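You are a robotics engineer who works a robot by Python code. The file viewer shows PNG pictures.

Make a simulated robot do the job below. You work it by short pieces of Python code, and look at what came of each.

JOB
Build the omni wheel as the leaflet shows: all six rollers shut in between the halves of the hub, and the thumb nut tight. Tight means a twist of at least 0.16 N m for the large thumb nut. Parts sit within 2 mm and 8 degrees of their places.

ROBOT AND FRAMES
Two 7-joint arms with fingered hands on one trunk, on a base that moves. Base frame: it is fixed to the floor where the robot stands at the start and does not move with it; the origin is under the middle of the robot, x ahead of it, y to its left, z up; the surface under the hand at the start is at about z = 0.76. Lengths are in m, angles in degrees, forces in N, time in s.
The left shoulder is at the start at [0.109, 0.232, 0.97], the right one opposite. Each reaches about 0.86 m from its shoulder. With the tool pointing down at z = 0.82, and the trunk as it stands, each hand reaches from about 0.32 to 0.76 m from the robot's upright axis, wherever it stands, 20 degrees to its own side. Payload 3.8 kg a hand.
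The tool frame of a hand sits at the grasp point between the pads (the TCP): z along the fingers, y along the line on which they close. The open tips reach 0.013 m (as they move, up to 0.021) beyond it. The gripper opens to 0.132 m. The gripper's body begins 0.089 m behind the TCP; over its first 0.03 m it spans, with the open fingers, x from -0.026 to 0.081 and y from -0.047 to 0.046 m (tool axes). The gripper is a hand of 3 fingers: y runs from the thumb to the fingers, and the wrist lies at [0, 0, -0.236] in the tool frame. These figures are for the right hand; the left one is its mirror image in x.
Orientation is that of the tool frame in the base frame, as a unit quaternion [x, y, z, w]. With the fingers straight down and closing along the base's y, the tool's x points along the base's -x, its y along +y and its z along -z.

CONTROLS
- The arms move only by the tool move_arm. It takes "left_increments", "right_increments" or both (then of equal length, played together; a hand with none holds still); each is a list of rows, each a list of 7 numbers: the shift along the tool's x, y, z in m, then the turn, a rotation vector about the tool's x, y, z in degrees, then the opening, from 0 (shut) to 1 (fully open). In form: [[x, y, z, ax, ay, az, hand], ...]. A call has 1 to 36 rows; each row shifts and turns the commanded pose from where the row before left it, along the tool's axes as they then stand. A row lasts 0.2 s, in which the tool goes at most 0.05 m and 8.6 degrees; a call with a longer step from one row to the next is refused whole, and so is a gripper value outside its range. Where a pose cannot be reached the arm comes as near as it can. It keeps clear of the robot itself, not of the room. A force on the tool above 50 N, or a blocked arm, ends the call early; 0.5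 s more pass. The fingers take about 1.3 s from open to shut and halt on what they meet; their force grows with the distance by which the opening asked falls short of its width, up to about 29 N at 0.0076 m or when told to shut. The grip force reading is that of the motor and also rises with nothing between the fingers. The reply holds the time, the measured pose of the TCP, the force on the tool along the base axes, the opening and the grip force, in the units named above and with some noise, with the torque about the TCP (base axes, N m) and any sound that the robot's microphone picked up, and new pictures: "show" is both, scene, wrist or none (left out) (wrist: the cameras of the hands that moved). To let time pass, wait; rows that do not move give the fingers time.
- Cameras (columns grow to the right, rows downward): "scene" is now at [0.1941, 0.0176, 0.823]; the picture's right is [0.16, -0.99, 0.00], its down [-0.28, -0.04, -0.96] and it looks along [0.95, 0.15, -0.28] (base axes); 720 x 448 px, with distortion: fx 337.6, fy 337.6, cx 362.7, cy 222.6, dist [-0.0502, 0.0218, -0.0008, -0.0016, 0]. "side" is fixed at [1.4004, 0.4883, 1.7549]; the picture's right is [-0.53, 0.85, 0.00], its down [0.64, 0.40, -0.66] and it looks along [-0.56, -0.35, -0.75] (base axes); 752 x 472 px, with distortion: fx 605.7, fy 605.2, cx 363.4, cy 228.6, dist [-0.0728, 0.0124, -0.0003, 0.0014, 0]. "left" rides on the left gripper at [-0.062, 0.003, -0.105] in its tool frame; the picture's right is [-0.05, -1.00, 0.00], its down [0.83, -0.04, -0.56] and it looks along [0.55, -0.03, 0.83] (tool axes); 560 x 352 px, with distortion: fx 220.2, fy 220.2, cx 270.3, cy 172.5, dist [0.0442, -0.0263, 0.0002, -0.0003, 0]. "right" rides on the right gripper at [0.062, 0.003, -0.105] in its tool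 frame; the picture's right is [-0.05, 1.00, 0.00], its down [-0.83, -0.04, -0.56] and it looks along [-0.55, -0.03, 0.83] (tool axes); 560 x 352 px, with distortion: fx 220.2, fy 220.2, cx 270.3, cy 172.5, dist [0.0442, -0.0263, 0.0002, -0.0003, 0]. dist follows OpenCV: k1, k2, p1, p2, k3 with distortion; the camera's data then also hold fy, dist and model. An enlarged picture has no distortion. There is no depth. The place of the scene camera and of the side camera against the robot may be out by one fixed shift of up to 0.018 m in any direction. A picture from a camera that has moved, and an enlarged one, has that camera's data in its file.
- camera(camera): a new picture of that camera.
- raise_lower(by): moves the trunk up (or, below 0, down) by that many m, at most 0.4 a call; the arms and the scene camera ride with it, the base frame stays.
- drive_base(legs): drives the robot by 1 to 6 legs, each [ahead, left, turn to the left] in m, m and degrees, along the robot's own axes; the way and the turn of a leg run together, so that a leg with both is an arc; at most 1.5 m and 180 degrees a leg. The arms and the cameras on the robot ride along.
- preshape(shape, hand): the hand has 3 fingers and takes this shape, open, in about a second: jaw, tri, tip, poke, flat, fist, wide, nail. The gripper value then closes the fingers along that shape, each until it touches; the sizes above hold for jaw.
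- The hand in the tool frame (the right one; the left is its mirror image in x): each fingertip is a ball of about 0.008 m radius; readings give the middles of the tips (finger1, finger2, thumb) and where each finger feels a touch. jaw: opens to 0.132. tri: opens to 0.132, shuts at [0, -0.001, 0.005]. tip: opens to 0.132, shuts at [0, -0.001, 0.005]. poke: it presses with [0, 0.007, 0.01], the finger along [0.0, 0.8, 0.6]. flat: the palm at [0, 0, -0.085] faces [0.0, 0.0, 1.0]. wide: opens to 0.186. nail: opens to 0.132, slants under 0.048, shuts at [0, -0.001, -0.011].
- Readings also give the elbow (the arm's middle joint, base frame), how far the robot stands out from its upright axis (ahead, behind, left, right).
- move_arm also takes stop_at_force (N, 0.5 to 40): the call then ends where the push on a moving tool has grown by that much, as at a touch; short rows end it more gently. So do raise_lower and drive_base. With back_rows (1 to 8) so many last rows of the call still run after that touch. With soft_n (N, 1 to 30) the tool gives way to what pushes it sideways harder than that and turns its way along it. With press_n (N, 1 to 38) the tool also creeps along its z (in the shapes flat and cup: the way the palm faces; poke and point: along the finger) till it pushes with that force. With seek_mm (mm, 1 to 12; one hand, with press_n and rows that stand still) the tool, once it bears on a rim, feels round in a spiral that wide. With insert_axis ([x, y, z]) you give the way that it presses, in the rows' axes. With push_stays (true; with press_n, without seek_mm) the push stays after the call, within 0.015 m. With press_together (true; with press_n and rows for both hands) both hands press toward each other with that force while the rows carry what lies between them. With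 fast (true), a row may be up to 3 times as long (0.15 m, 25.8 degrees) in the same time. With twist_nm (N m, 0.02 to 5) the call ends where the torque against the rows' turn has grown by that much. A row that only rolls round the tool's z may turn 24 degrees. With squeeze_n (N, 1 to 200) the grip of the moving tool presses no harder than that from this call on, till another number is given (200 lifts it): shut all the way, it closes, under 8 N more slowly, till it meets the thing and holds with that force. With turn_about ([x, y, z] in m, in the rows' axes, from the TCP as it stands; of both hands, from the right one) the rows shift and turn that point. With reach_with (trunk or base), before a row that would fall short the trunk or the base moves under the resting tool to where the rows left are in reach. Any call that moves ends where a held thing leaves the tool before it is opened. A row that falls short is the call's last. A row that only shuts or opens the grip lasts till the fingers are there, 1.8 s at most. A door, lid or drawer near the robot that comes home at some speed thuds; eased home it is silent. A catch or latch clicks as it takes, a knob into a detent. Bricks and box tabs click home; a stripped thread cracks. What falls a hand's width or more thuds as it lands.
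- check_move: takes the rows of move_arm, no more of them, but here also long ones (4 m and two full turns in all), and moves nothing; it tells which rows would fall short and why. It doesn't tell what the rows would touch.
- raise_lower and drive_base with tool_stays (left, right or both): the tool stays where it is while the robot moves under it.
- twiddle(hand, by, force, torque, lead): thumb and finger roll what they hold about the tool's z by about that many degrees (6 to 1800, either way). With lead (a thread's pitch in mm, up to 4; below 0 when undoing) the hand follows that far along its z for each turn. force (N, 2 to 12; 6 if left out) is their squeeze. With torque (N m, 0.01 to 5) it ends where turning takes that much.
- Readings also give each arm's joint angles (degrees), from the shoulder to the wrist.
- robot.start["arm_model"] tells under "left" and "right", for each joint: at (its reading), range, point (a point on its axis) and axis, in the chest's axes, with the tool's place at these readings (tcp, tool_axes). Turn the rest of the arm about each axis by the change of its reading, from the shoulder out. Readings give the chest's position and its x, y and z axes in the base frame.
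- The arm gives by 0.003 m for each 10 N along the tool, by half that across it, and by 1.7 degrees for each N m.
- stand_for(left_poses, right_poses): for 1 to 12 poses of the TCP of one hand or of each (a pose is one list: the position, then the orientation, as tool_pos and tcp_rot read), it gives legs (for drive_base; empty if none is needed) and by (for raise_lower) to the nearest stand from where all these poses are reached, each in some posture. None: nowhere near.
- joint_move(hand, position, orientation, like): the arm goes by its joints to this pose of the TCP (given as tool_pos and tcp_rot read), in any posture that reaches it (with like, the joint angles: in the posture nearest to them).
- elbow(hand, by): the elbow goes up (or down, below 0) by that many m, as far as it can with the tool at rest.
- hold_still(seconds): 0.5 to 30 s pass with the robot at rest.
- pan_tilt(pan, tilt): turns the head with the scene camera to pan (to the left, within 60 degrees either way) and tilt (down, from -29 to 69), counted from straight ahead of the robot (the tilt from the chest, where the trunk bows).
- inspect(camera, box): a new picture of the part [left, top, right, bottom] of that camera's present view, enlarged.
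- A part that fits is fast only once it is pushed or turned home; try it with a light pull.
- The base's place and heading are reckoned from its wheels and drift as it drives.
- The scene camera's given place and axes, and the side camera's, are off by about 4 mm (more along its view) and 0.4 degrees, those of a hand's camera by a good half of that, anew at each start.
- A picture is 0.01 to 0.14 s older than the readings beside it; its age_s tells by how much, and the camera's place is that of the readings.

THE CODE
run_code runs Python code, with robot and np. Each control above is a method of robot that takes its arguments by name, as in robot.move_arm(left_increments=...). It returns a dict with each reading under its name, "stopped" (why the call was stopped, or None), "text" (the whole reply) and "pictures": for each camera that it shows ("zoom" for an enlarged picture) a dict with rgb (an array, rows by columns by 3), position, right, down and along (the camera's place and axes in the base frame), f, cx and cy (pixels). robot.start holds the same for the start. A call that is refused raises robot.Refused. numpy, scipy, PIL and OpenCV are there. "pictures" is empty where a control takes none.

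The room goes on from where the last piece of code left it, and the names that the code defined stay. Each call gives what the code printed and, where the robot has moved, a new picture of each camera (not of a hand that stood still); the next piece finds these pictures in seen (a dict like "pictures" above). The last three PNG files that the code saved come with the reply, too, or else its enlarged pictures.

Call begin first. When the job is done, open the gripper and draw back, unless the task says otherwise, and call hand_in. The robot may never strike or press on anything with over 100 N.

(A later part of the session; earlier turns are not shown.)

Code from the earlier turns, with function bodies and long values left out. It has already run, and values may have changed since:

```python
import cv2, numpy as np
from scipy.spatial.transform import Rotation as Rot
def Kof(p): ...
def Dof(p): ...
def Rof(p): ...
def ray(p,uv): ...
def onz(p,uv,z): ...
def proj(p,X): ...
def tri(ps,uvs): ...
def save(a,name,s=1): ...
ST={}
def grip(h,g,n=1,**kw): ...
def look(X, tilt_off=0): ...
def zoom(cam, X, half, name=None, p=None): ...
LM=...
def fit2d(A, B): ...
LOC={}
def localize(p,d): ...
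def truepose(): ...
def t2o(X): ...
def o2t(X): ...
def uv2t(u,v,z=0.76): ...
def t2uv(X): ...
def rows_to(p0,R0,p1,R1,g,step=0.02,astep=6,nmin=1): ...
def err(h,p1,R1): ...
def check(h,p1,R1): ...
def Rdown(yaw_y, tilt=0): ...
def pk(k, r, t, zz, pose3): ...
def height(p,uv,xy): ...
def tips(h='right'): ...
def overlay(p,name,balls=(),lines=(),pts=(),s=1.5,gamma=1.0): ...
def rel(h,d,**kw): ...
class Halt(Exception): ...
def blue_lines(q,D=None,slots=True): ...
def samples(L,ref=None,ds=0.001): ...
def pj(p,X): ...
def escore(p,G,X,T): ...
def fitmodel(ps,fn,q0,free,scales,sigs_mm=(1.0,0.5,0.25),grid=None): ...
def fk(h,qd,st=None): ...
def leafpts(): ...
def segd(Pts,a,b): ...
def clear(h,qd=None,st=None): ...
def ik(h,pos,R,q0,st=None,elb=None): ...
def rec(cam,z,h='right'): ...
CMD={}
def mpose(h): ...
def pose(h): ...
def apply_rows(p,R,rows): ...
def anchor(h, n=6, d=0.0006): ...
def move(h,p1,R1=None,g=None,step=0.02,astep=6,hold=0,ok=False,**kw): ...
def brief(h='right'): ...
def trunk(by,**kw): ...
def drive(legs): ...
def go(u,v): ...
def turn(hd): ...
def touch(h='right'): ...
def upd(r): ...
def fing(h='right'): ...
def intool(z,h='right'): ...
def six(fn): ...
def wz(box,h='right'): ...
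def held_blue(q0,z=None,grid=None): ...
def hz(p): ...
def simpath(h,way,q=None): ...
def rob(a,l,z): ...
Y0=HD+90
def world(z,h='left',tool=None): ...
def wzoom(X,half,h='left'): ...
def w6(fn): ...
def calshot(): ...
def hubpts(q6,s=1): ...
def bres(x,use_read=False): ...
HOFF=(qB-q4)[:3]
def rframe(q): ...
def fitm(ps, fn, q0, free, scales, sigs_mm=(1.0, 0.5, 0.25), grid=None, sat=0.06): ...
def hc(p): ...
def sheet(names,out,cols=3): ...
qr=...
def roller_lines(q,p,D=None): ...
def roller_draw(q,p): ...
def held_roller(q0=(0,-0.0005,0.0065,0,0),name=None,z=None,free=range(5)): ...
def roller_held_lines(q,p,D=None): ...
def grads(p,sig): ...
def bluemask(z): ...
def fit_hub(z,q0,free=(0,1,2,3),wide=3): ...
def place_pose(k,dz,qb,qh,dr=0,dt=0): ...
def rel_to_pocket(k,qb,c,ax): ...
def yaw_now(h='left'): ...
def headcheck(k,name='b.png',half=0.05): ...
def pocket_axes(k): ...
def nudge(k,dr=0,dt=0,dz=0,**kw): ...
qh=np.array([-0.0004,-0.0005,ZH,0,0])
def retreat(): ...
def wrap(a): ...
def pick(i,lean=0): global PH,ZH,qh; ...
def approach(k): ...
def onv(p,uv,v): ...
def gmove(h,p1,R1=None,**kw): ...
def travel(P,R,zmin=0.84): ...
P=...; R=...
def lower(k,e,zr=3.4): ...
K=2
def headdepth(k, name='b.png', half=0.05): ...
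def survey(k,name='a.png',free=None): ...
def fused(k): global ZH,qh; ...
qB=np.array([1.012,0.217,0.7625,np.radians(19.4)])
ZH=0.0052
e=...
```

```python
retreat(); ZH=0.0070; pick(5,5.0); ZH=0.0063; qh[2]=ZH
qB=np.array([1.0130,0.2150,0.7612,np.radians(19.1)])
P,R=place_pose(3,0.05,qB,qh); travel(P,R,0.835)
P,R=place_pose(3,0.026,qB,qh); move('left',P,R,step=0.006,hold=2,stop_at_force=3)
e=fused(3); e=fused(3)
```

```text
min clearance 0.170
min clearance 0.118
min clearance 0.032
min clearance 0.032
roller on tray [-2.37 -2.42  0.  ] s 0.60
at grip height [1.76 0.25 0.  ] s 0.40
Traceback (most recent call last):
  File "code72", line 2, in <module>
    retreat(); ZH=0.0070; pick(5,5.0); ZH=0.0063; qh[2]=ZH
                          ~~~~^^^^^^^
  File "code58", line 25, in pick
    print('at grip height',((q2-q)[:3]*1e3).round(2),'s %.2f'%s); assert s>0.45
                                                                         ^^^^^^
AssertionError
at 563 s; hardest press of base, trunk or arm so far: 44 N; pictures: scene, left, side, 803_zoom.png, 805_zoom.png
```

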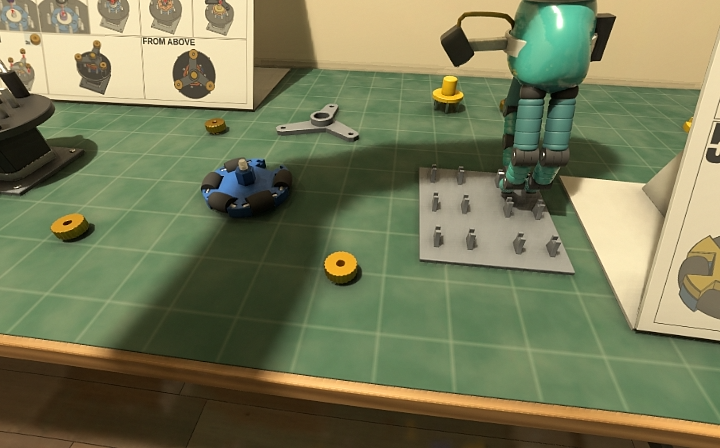

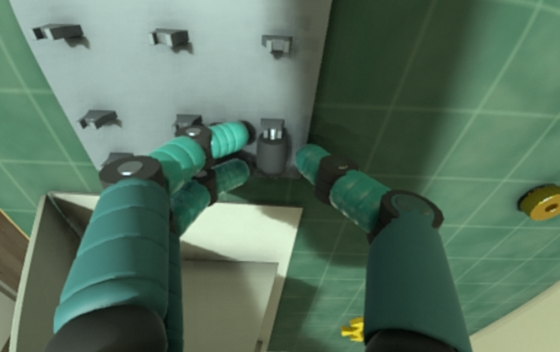

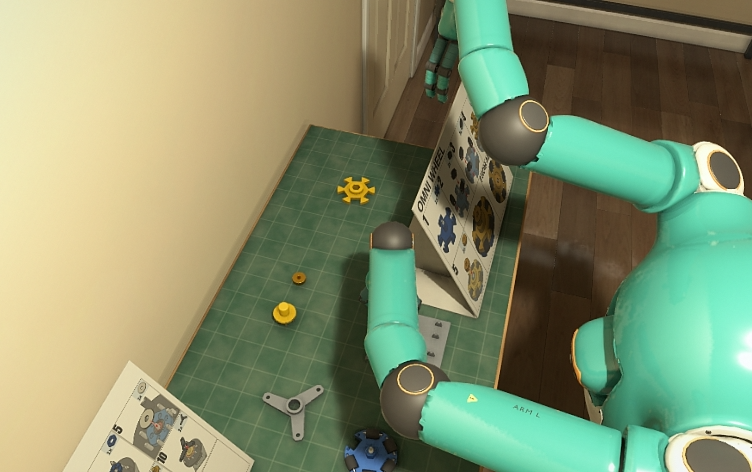

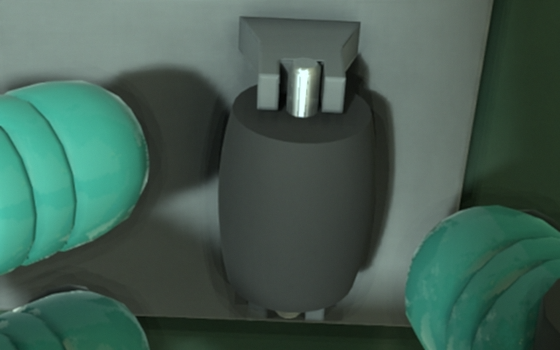

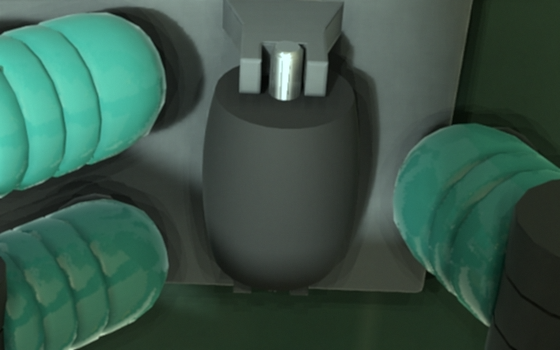

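```python
Rp=pose('left')[1]; ax=Rp.inv().apply(rframe(qr)[:,0]);ax*=np.sign(ax[0]);PH=-np.arcsin(ax[2])
qh,z=held_roller(np.array([0,-0.0005,ZH,0,PH]),free=[0,1,3],name='b.png')
d=qh[:3]-[0,-0.0005,ZH]
assert np.linalg.norm(d)<0.003
if np.linalg.norm(d)>0.0008: rel('left',Rp.apply(d)*0.6,step=0.003,stop_at_force=3,hold=1)
grip('left',0.07,1,squeeze_n=6); grip('left',0.07,3); fing('left')
rel('left',[0,0,0.012],step=0.002,stop_at_force=4); rel('left',[0,0,0.02],step=0.008,hold=1)
ZH=0.0063
qh,z=held_roller(np.array([0,-0.0005,ZH,0,PH]),free=[0,1,3]); held_roller(qh,z=z); fing('left')
qB=np.array([1.0130,0.2150,0.7612,np.radians(19.1)])
P,R=place_pose(3,0.05,qB,qh); travel(P,R,0.835)
P,R=place_pose(3,0.026,qB,qh); move('left',P,R,step=0.006,hold=2,stop_at_force=3)
e=fused(3); e=fused(3)
```

```text
roller in hand [ 0.09 -0.69  7.  ] [-1.3 -5.2] s 0.81
  w 0.0136 g 6.0 tips [[-11.6, 14.1, 5.6], [11.8, 14.8, 5.0], [0.3, -15.6, 3.8]] touch [[-0.0109, 0.008, 0.0039], [0.0101, 0.009, 0.0064], [-0.0007, -0.0081, 0.005]]
roller in hand [ 0.15 -0.14  6.3 ] [-0.8 -5.2] s 0.73
roller in hand [-0.99  0.34  4.73] [ 0.8 -7. ] s 0.83
  w 0.0136 g 6.1 tips [[-11.6, 14.1, 5.6], [11.8, 14.8, 5.0], [0.3, -15.6, 3.8]] touch [[-0.0105, 0.0075, 0.0038], [0.0094, 0.0077, 0.0059], [-0.0002, -0.0077, 0.0052]]
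min clearance 0.073
min clearance 0.145
hub [1011.62  215.47  762.18] 19.45 s 0.37 hand [-0.21 -0.13] s 0.75 | radial, axial, up, yaw, pitch [-1.16  1.04 24.99  1.12 -0.29]
slide -1.2 mm score 0.38 (median 0.21)
   fused [-0.82  1.71 25.92  1.12 -0.29] ZH 5.25
hub [1011.61  215.47  762.18] 19.45 s 0.36 hand [-0.65 -0.04] s 0.76 | radial, axial, up, yaw, pitch [-0.87  1.58 25.96  1.23 -0.34]
slide 0.0 mm score 0.40 (median 0.24)
   fused [-0.87  1.58 25.96  1.23 -0.34] ZH 5.25
at 575 s; hardest press of base, trunk or arm so far: 44 N; pictures: scene, left, side, a.png, b.png
```

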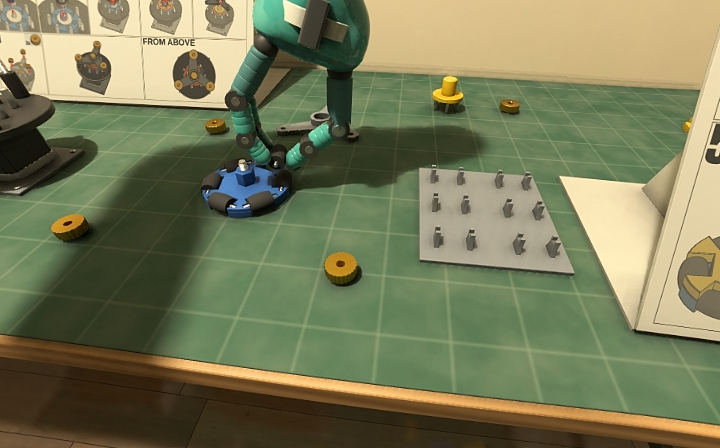

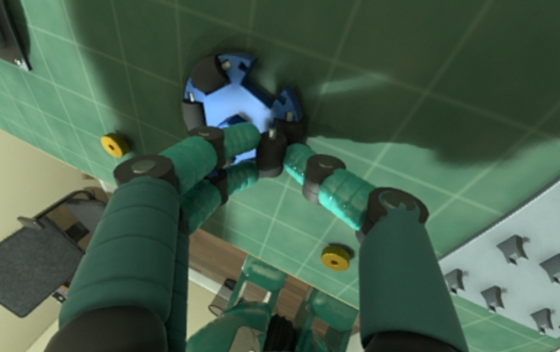

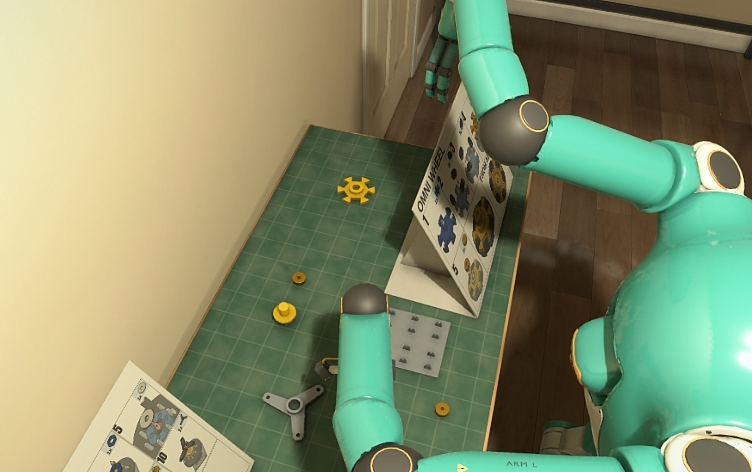

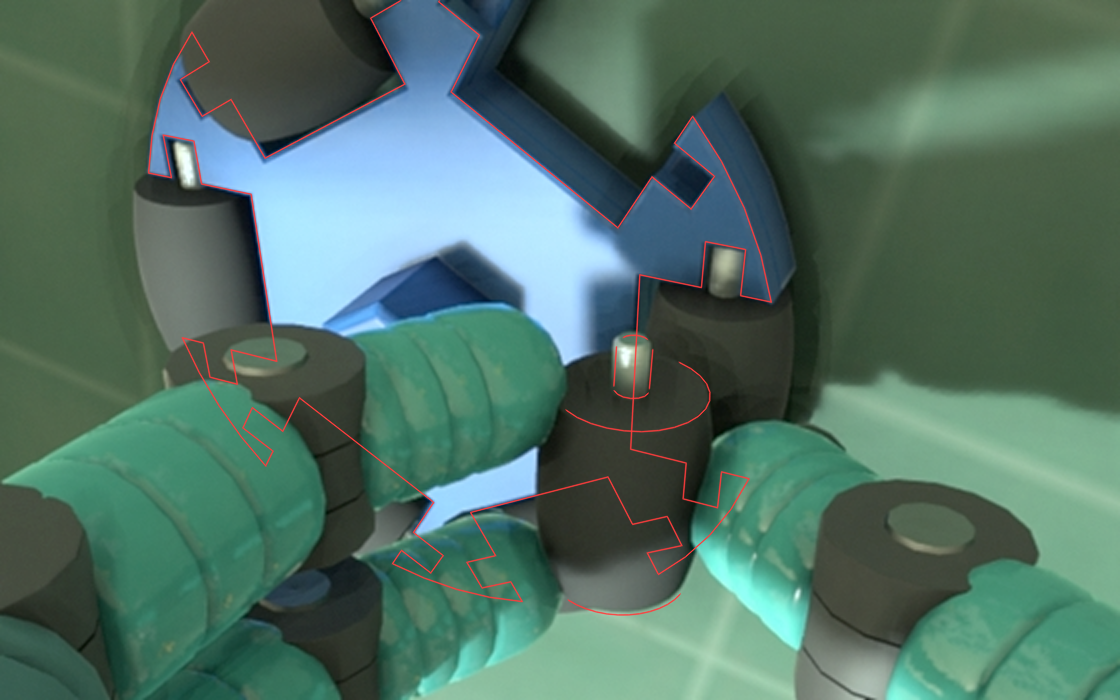

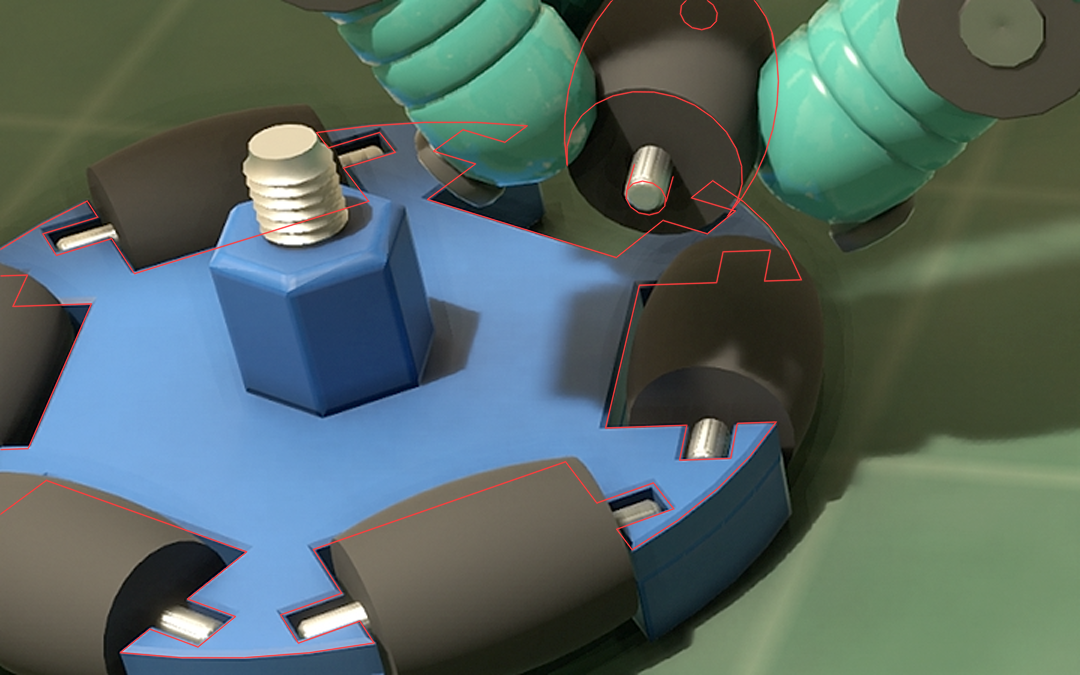

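```python
rel('left',[0,0,0.025],step=0.01)
K=4; e=approach(K)
for i in range(4):
    if abs(e[1])<0.35 and -0.6<e[0]<0.7: break
    nudge(K,-0.6*e[0],-0.6*e[1],-0.2,step=0.001,hold=1,stop_at_force=2.5); e=survey(K)
headcheck(K)
```

```text
min clearance 0.194
[94.4, 46.3, -79.7, 76.8, -77.7, 91.9, 32.9]
hub [1012.6   214.43  761.84] 19.29 s 0.36 hand [-0.72  0.47] s 0.80 | radial, axial, up, yaw, pitch [-1.32 -1.   22.52 -0.39  0.09]
hub [1012.81  214.88  761.96] 18.79 s 0.33 hand [-0.69  0.42] s 0.78 | radial, axial, up, yaw, pitch [ 0.53  0.18 12.85 -0.84  0.13]
hub [1012.52  214.94  762.01] 18.84 s 0.33 hand [-0.67  0.36] s 0.77 | radial, axial, up, yaw, pitch [ 0.17  0.27 10.43 -0.95  0.19]
hub [1012.4   215.13  761.92] 18.84 s 0.32 hand [-0.66  0.63] s 0.75 | radial, axial, up, yaw, pitch [-0.07  0.2   9.49 -0.08 -0.14]
head hub [0.53 0.61 0.06] -0.35 s 0.36
at 584 s; hardest press of base, trunk or arm so far: 44 N; pictures: scene, left, side, a.png, b.png
```

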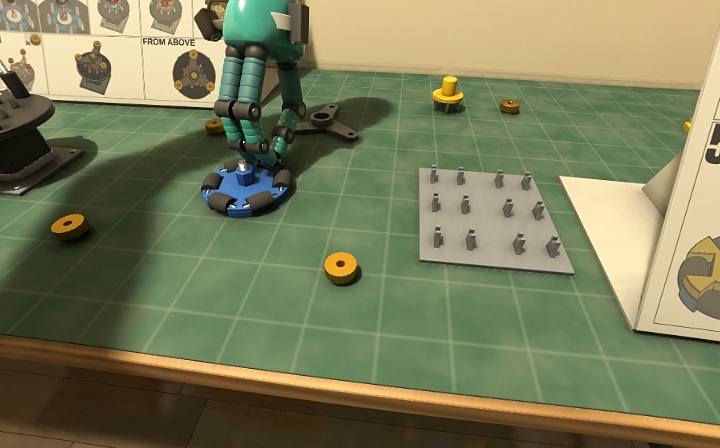

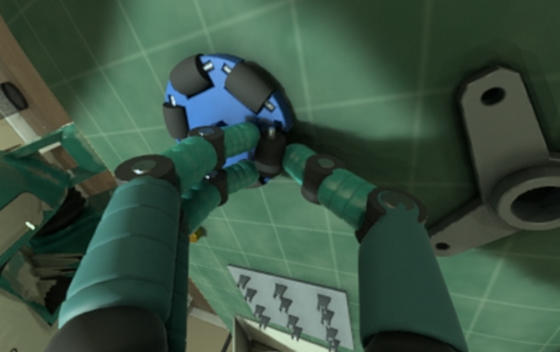

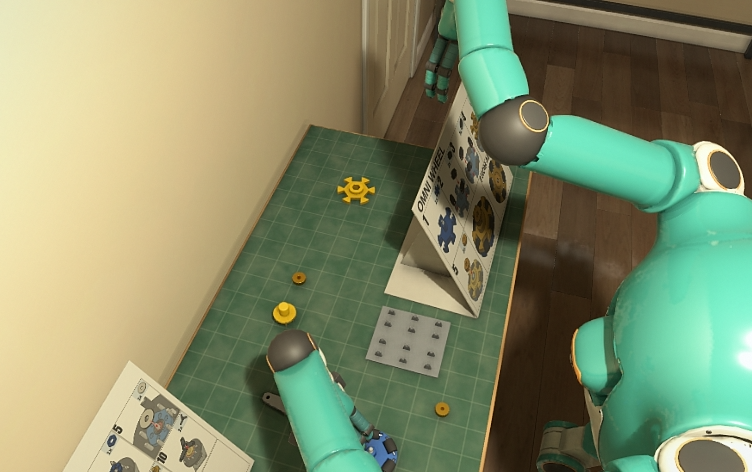

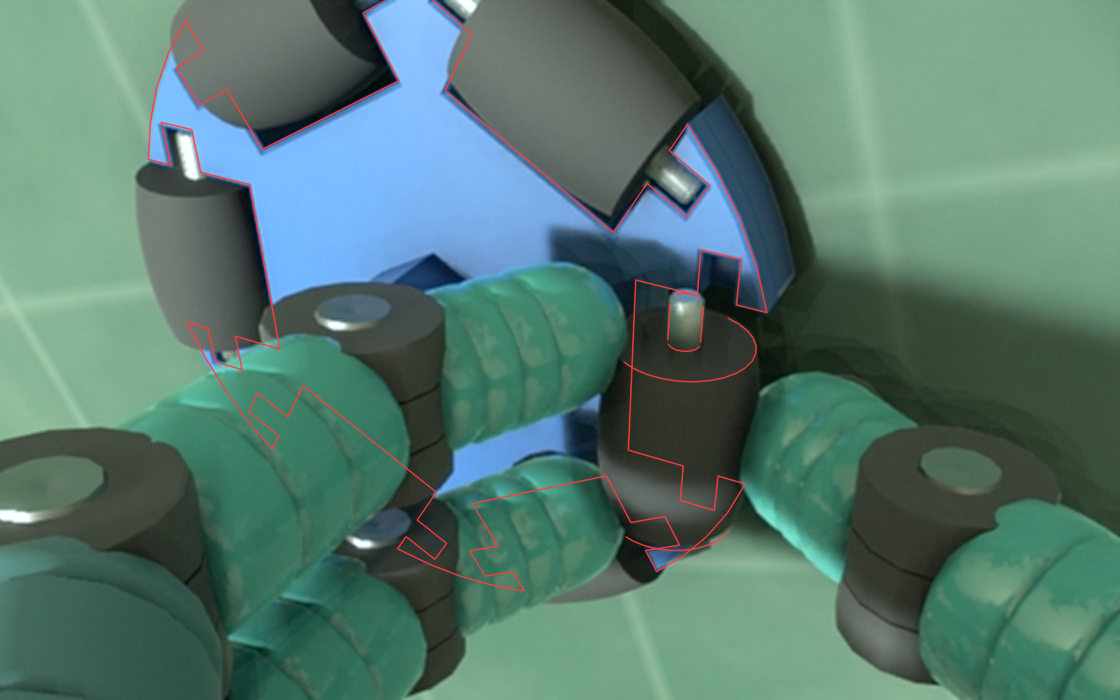

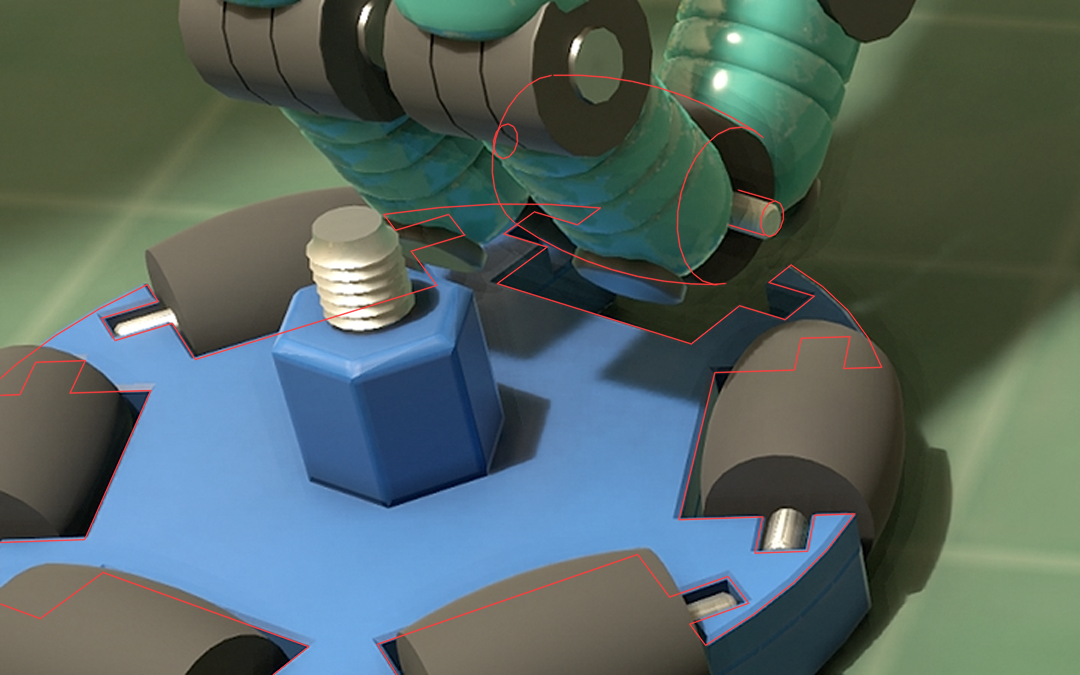

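```python
lower(K,e,zr=4.3)
retreat(); grip('left',0.7)
gmove('left',[qB[0],qB[1],0.85]+Rdown(Y0).apply([0.03,0,0]),Rdown(Y0),seg=0.06,aseg=30,hold=2)
z=wzoom(qB[:3]+[0,0,0.01],0.08); save(z['rgb'],'a.png',2)
zoom('scene',qB[:3]+[0,0,0.01]-HOFF,0.06,'b.png')
```

```text
hub [1012.41  214.    762.57] 19.04 s 0.32 hand [-0.68  0.86] s 0.73 | radial, axial, up, yaw, pitch [-1.41 -0.22  6.23  0.89 -0.44]
hub [1013.28  214.49  761.88] 18.89 s 0.33 hand [-0.81  0.97] s 0.73 | radial, axial, up, yaw, pitch [ 0.05 -0.66  5.52  2.   -0.92]
hub [1013.48  214.74  761.39] 19.10 s 0.33 hand [-0.81  0.17] s 0.77 | radial, axial, up, yaw, pitch [ 0.98 -0.61  4.49  0.74 -0.35]
STOPPED stopped in row 3 (left hand): the force on the tool changed by as much as was asked; the commanded pose now lies on the row's line, as far along as the tool got
hub [1011.01  214.65  761.55] 19.20 s 0.34 hand [-0.61 -0.2 ] s 0.73 | radial, axial, up, yaw, pitch [ 1.04  0.25  4.55  0.28 -0.03]
left t 589.5 pos [1.0039 0.1768 0.7816] cmd None z [-0.02   0.368 -0.929] yaw_y 79.4 F [0.3, -0.7, 0.5] M [-0.01, -0.03, 0.02] w 0.014 g 6.1 stop stopped in row 3 (left hand): the force on the tool changed by as much as was asked; the commanded pose now lies on the row's line, as far along as the tool got
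Traceback (most recent call last):
  File "code75", line 2, in <module>
    lower(K,e,zr=4.3)
    ~~~~~^^^^^^^^^^^^
  File "code66", line 7, in lower
    if r['stopped']: brief('left'); raise Halt('touch')
                                    ^^^^^^^^^^^^^^^^^^^
Halt: touch
at 590 s; hardest press of base, trunk or arm so far: 44 N; pictures: scene, left, side, a.png
```

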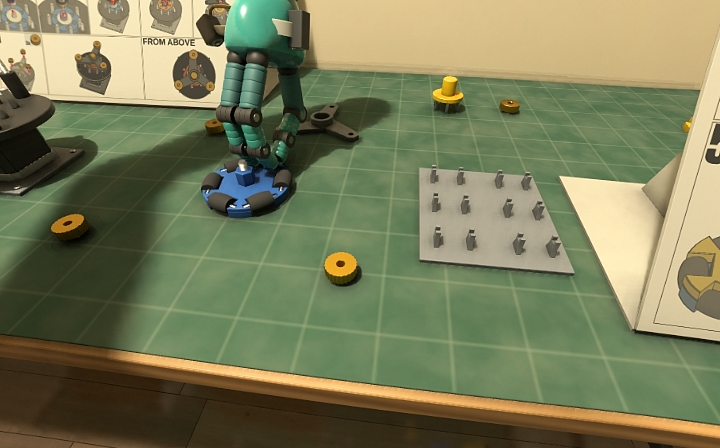

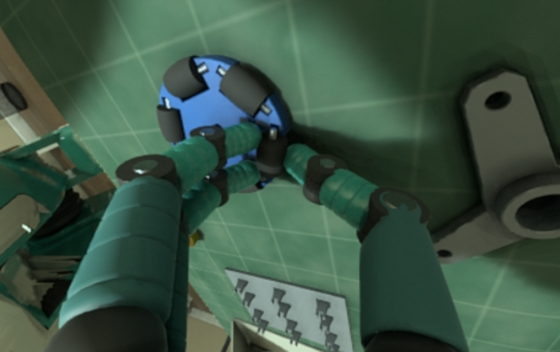

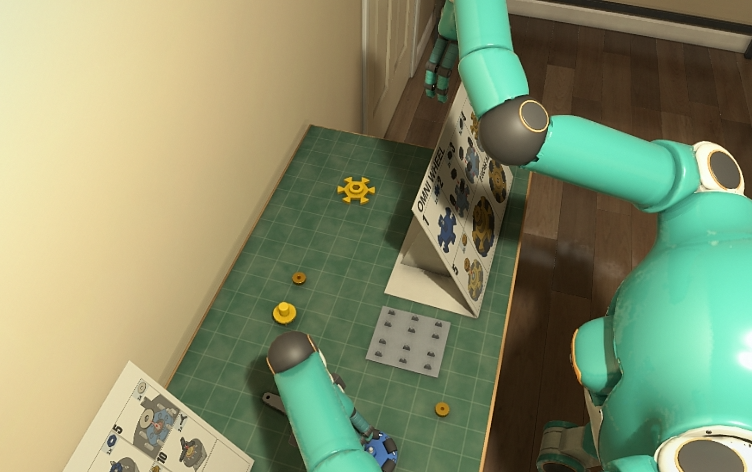

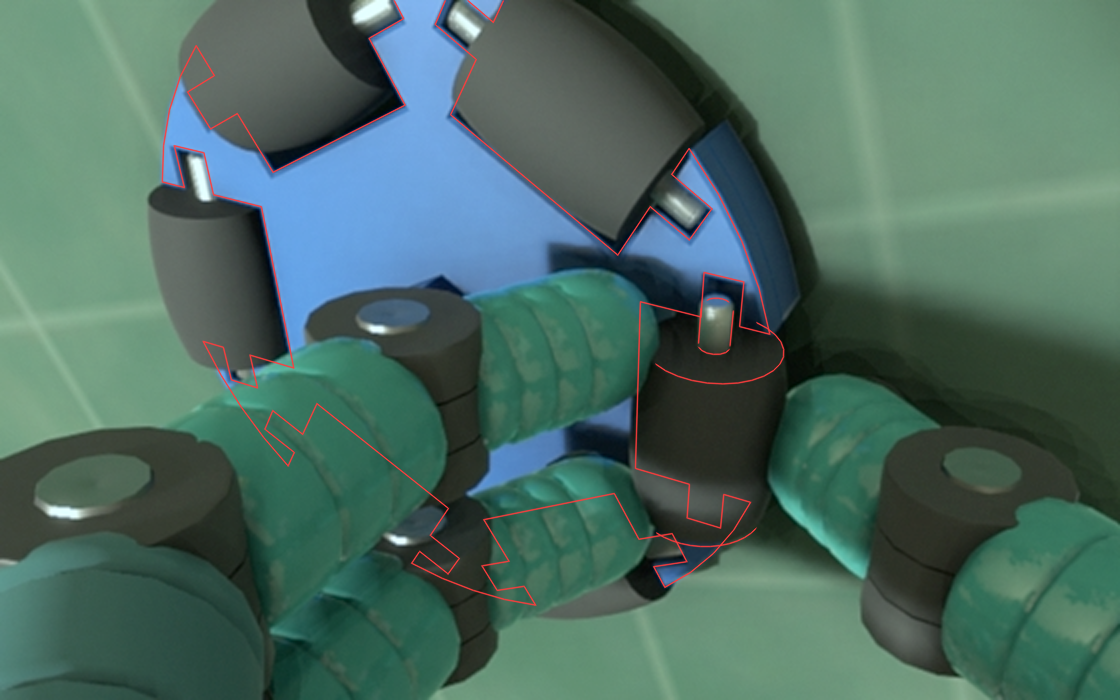

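```python
CMD['left']=mpose('left')
e=survey(K)
nudge(K,0,0,0.5,hold=1); e=survey(K)
for i in range(4):
    if -0.8<e[0]<0.4: break
    nudge(K,-0.7*(e[0]+0.2),-0.3*e[1],0,step=0.0005,hold=1,stop_at_force=2.5); e=survey(K)
assert -0.9<e[0]<0.5 and e[2]<6
grip('left',0.155,2)
z=wzoom(pk(K,0.03,0,0.0105,qB),0.04); save(z['rgb'],'a.png',1.5)
zoom('scene',pk(K,0.025,0,0.012,qB)-HOFF,0.04,'b.png')
```

```text
hub [1011.12  214.57  761.74] 19.17 s 0.32 hand [-0.6  0.1] s 0.75 | radial, axial, up, yaw, pitch [ 0.71  0.13  4.47  1.02 -0.32]
hub [1011.18  214.56  762.3 ] 19.24 s 0.33 hand [-0.61  0.08] s 0.76 | radial, axial, up, yaw, pitch [ 0.73  0.05  4.4   1.23 -0.37]
hub [1011.4   213.93  762.25] 19.29 s 0.32 hand [-0.63 -0.26] s 0.77 | radial, axial, up, yaw, pitch [-0.18 -0.31  4.32  0.21  0.04]
at 592 s; hardest press of base, trunk or arm so far: 44 N; pictures: scene, left, side, a.png, b.png
```

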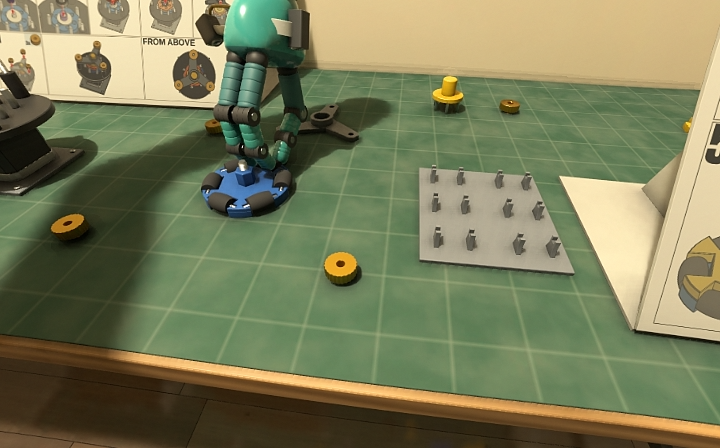

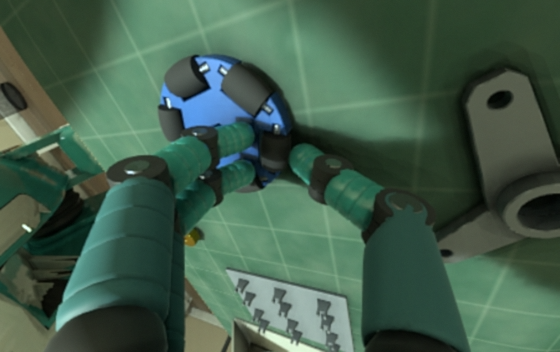

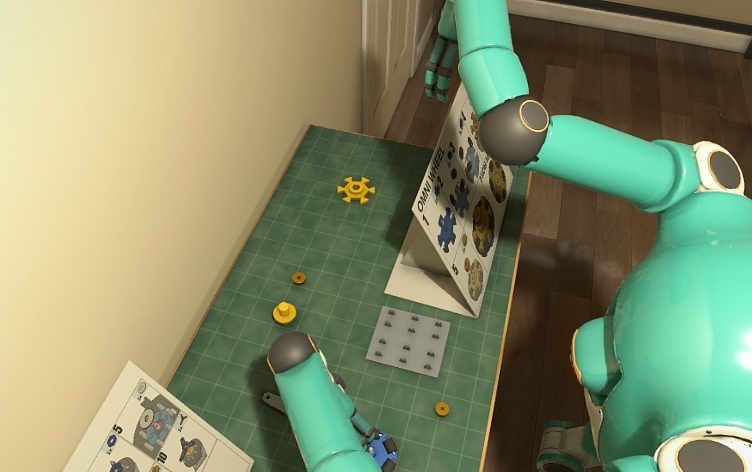

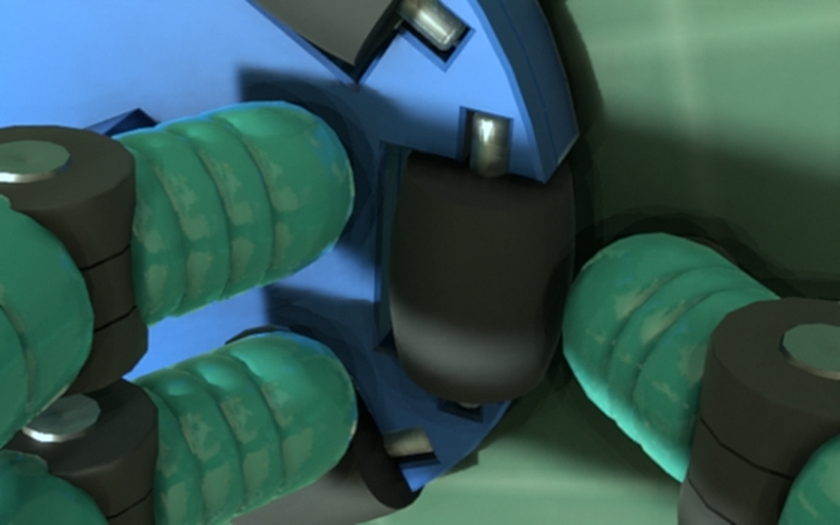

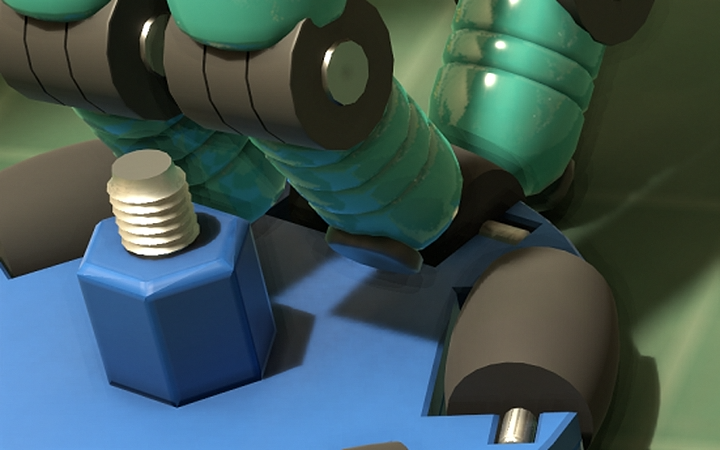

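```python
retreat(); grip('left',0.7)
gmove('left',np.array([qB[0],qB[1],0.85])+Rdown(Y0).apply([0.035,0,0]),Rdown(Y0),seg=0.06,aseg=30,hold=2)
z=wzoom(qB[:3]+[0,0,0.01],0.085); save(z['rgb'],'a.png',2)
zoom('scene',qB[:3]+[0,0,0.01]-HOFF,0.06,'b.png')
```

```text
min clearance 0.257
at 601 s; hardest press of base, trunk or arm so far: 44 N; pictures: scene, left, side, a.png, b.png
```

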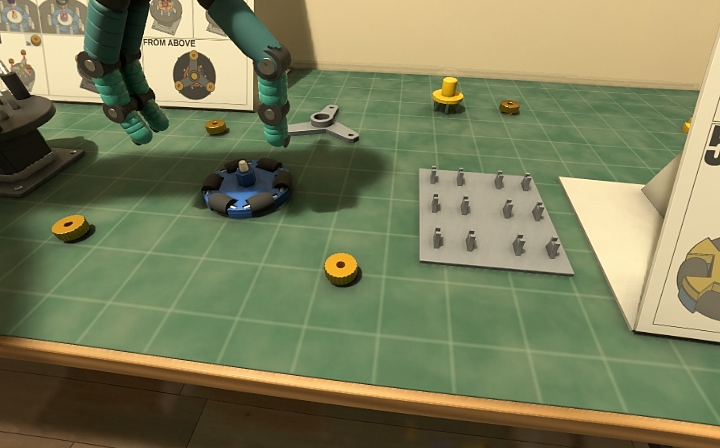

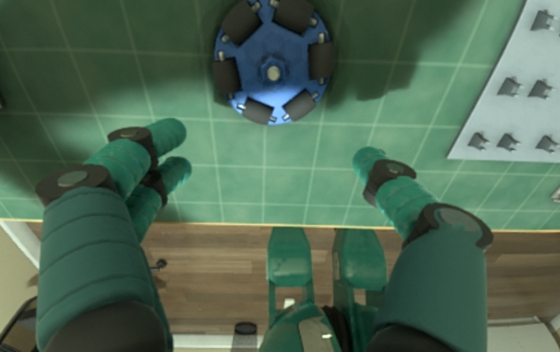

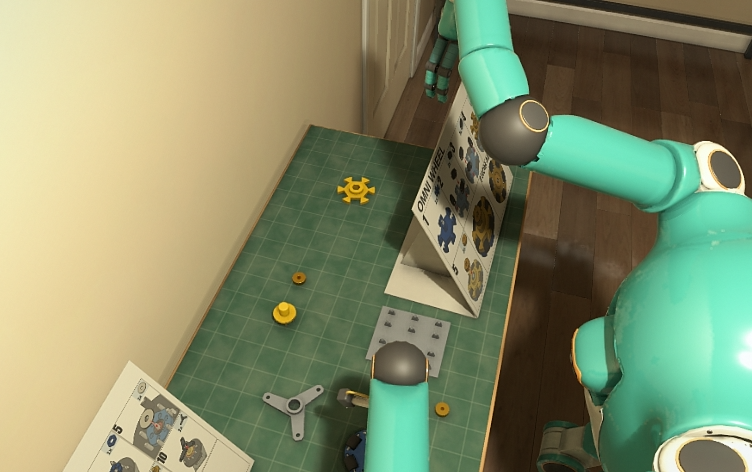

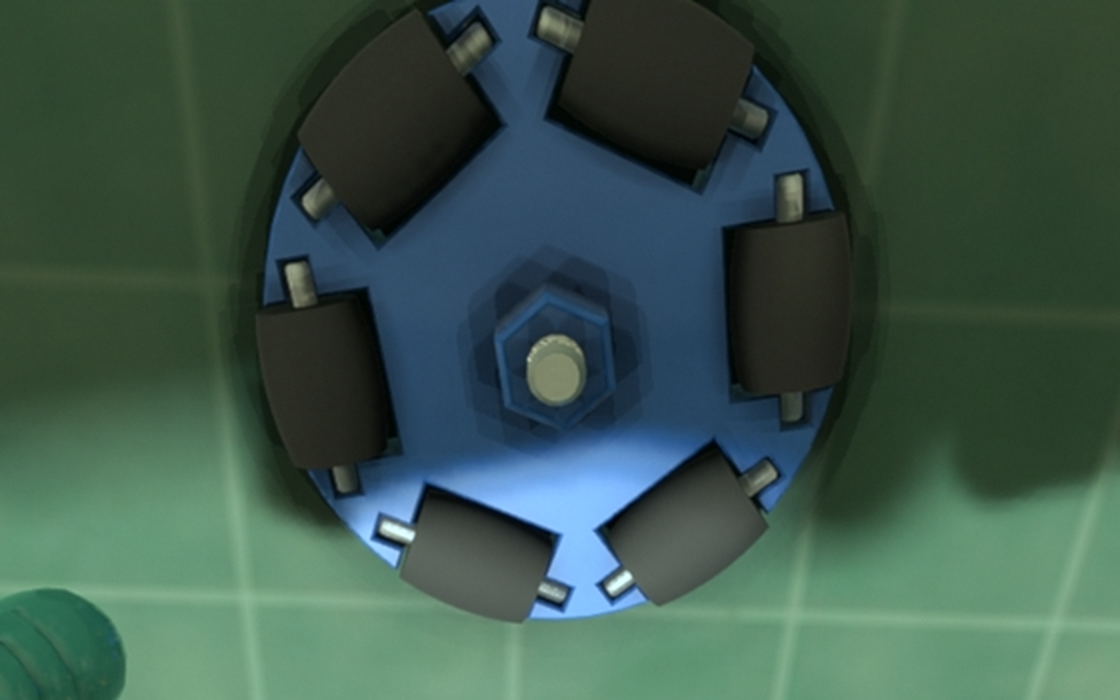

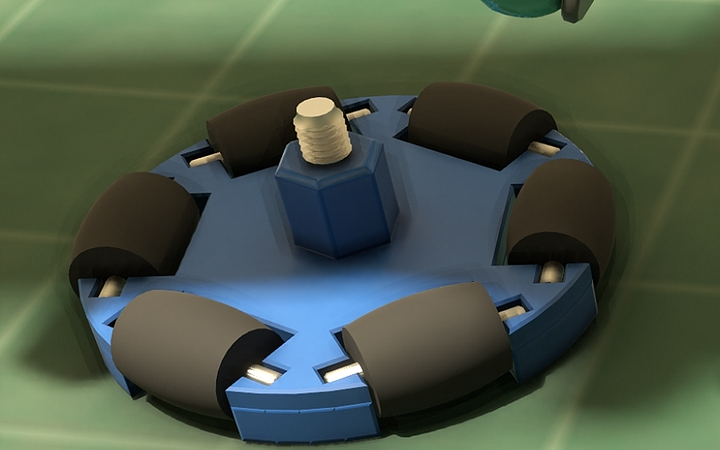

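```python
HUBT=o2t(qB[:3]); HUBA=np.degrees(qB[3]+LOC['th']); print(t2uv(HUBT),HUBA)
HD=ST['robot x, y, heading'][2]
gmove('left',rob(0.44,0.18,1.0),Rdown(HD+90),seg=0.07,step=0.025)
gmove('left',rob(0.36,0.18,1.17),Rdown(HD+90),seg=0.07,step=0.025)
trunk(0.04)
go(0.55,0.62); turn(7); go(-0.42,0.60)
r=upd(robot.pan_tilt(pan=-40,tilt=22))
```

```text
[ 0.7772 -0.1774  0.7623] 27.20136012574085
min clearance 0.283
min clearance 0.322
drive None [0.5524 0.6189 0.    ] -75.08913909784155
drive None [0.5504 0.621  0.    ] 10.710860902158451
drive None [-0.4116  0.6088  0.    ] 9.410860902158452
at 622 s; hardest press of base, trunk or arm so far: 44 N; pictures: scene, right, left, side
```

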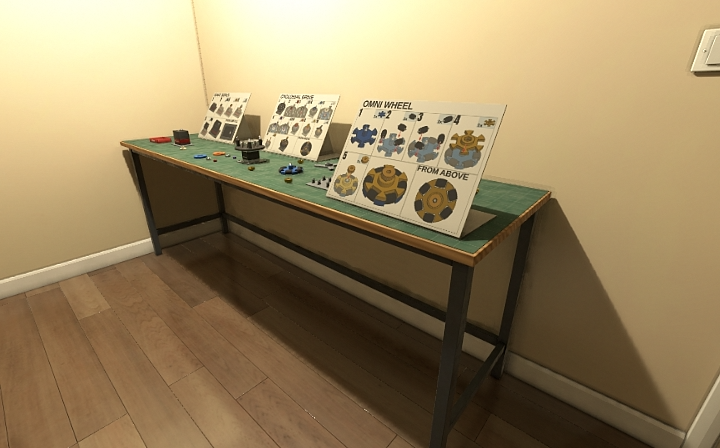

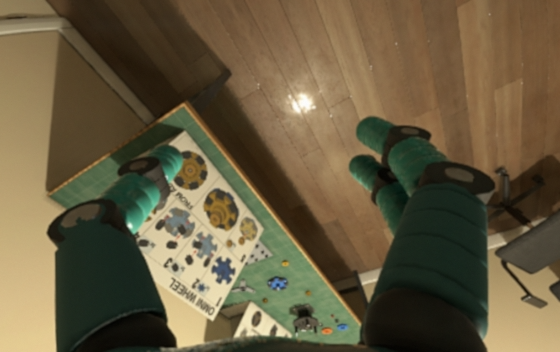

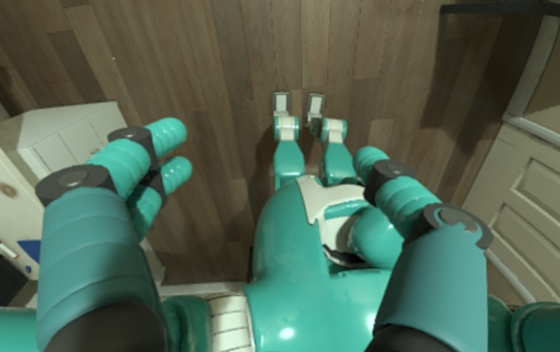

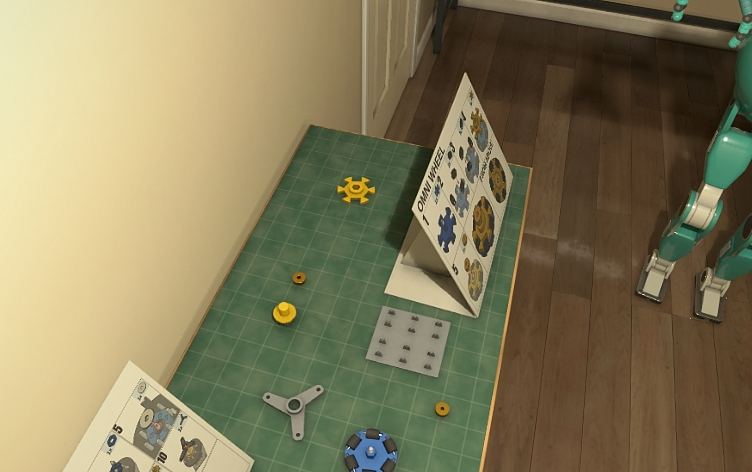

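```python
HOFFR=Rot.from_euler('z',82.8,degrees=True).apply(HOFF); print(HOFFR)
def sethoff():
    global HOFF; HOFF=Rot.from_euler('z',ST['robot x, y, heading'][2],degrees=True).apply(HOFFR)
sethoff()
localize(hc(seen['scene']),{'lb_far':(326,196),'lb_near':(459,239),'tabB':(473,256),'tabA':(551,192),'nut2':(288,180)})
HD=ST['robot x, y, heading'][2]
gmove('right',rob(0.52,-0.18,1.12),Rdown(HD+90),seg=0.06,step=0.025); print(ST['right_joint angles'],ST['stands out'],t2uv(truepose()[0]))
go(-0.46,-0.05); r=upd(robot.pan_tilt(pan=-5,tilt=28)); sethoff()
```

```text
[-0.0099 -0.0013  0.0124]
drift 6.651644655106352 [ 0.0758 -0.0124] res 0.015228015095855918 true pose [-0.2896  0.7885] 8.151644655106352
min clearance 0.501
[138.9, -15.0, 117.1, 81.2, 72.7, 100.0, 53.3] [0.572, 0.28, 0.5, 0.318] [-0.4089  0.6519  0.    ]
drive None [-0.4674 -0.0365  0.    ] 7.551644655106353
at 634 s; hardest press of base, trunk or arm so far: 44 N; pictures: scene, right, left, side
```

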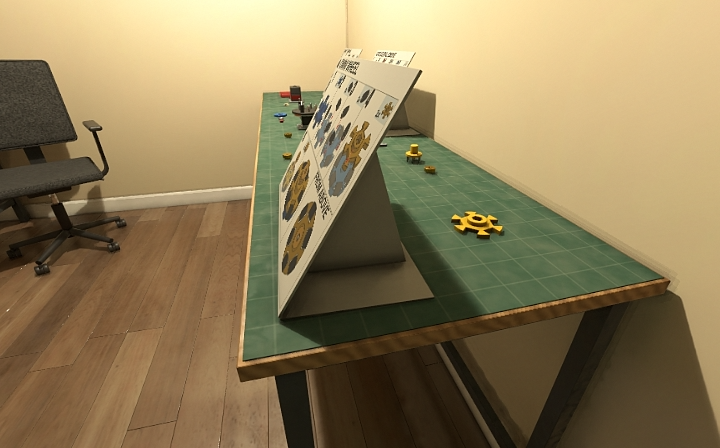

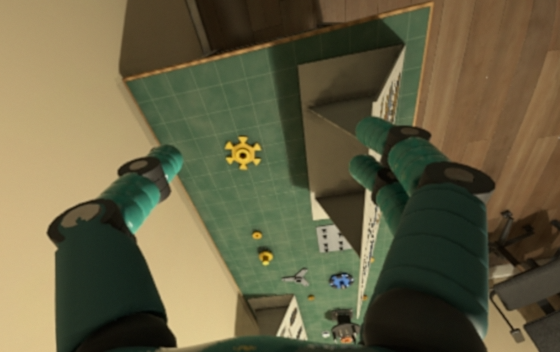

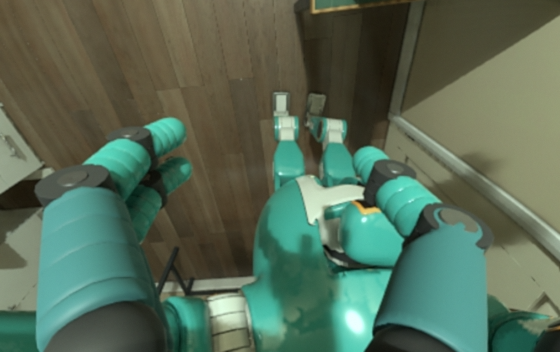

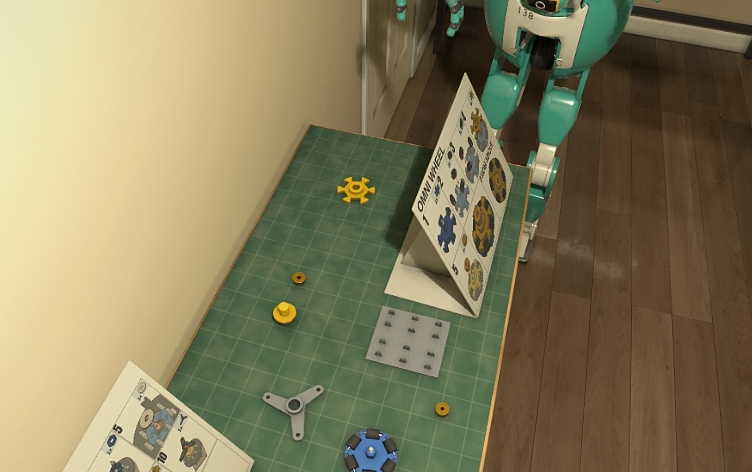

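```python
localize(hc(seen['scene']),{'lb_near':(279,318),'tabB':(237,365),'tabA':(669,280),'yellow':(477,219),'nut1':(430,168)})
print(t2uv(truepose()[0]))
go(-0.41,-0.15); print(clear('right'),clear('left'),t2uv(o2t(ST['right_tool_pos'])),t2uv(o2t(ST['right_elbow'])),t2uv(o2t(ST['left_tool_pos'])))
assert min(clear('right'))>0.1
trunk(-0.05); print(clear('right'),clear('left')); sethoff()
p=hc(look(t2o(LM['yellow'])))
Yc=t2o(LM['yellow']); HD=ST['robot x, y, heading'][2]
simpath('right',[([Yc[0],Yc[1],1.0],Rdown(HD+90)),([Yc[0],Yc[1],0.85],Rdown(HD+90)),([Yc[0],Yc[1],0.773],Rdown(HD+90))])
gmove('right',[Yc[0],Yc[1],1.0],Rdown(HD+90))
gmove('right',[Yc[0],Yc[1],0.85],Rdown(HD+90)); grip('right',0.78); anchor('right',8); brief()
zy=wzoom([Yc[0],Yc[1],0.768],0.085,'right'); save(zy['rgb'],'a.png',2)
zys=hc(zoom('scene',Yc-HOFF,0.065,'b.png'))
```

```text
drift 6.117143400293132 [ 0.0788 -0.004 ] res 0.009951546693850788 true pose [-0.1586  0.1197] 7.017143400293133
[-0.4605 -0.0276  0.    ]
drive None [-0.4093 -0.1523  0.    ] 6.417143400293132
(np.float64(0.2508491664232312), np.float64(0.11931039956407852)) (np.float64(0.2994339919595476), np.float64(0.4990473635848515)) [ 0.0775 -0.4078  1.1195] [-0.147  -0.2204  1.296 ] [-0.0236 -0.0285  1.2107]
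(np.float64(0.15460205392317386), np.float64(0.11946135144572856)) (np.float64(0.25784090579226215), np.float64(0.49878487075624395))
 -> [ 0.195 -0.385  1.   ] err 0.0 clear 0.124 [127.  -9.  96.  55.  95. 105.  71.] elbow [-0.07 -0.27  1.16]
 -> [ 0.195 -0.385  0.85 ] err 0.0 clear 0.068 [114. -15.  99.  59.  99.  91.  69.] elbow [-0.08 -0.26  1.09]
 -> [ 0.195 -0.385  0.773] err 0.0 clear 0.059 [107. -15. 100.  55. 101.  83.  71.] elbow [-0.08 -0.27  1.05]
min clearance 0.123
min clearance 0.081
right t 651.7 pos [ 0.4818 -0.0959  0.8507] cmd [ 0.4818 -0.0959  0.8504] z [-0.     0.002 -1.   ] yaw_y 90.3 F [0.4, 0.5, 0.7] M [0.0, 0.01, 0.0] w 0.101 g 0.1 stop None
at 652 s; hardest press of base, trunk or arm so far: 44 N; pictures: scene, right, left, side, a.png, b.png
```

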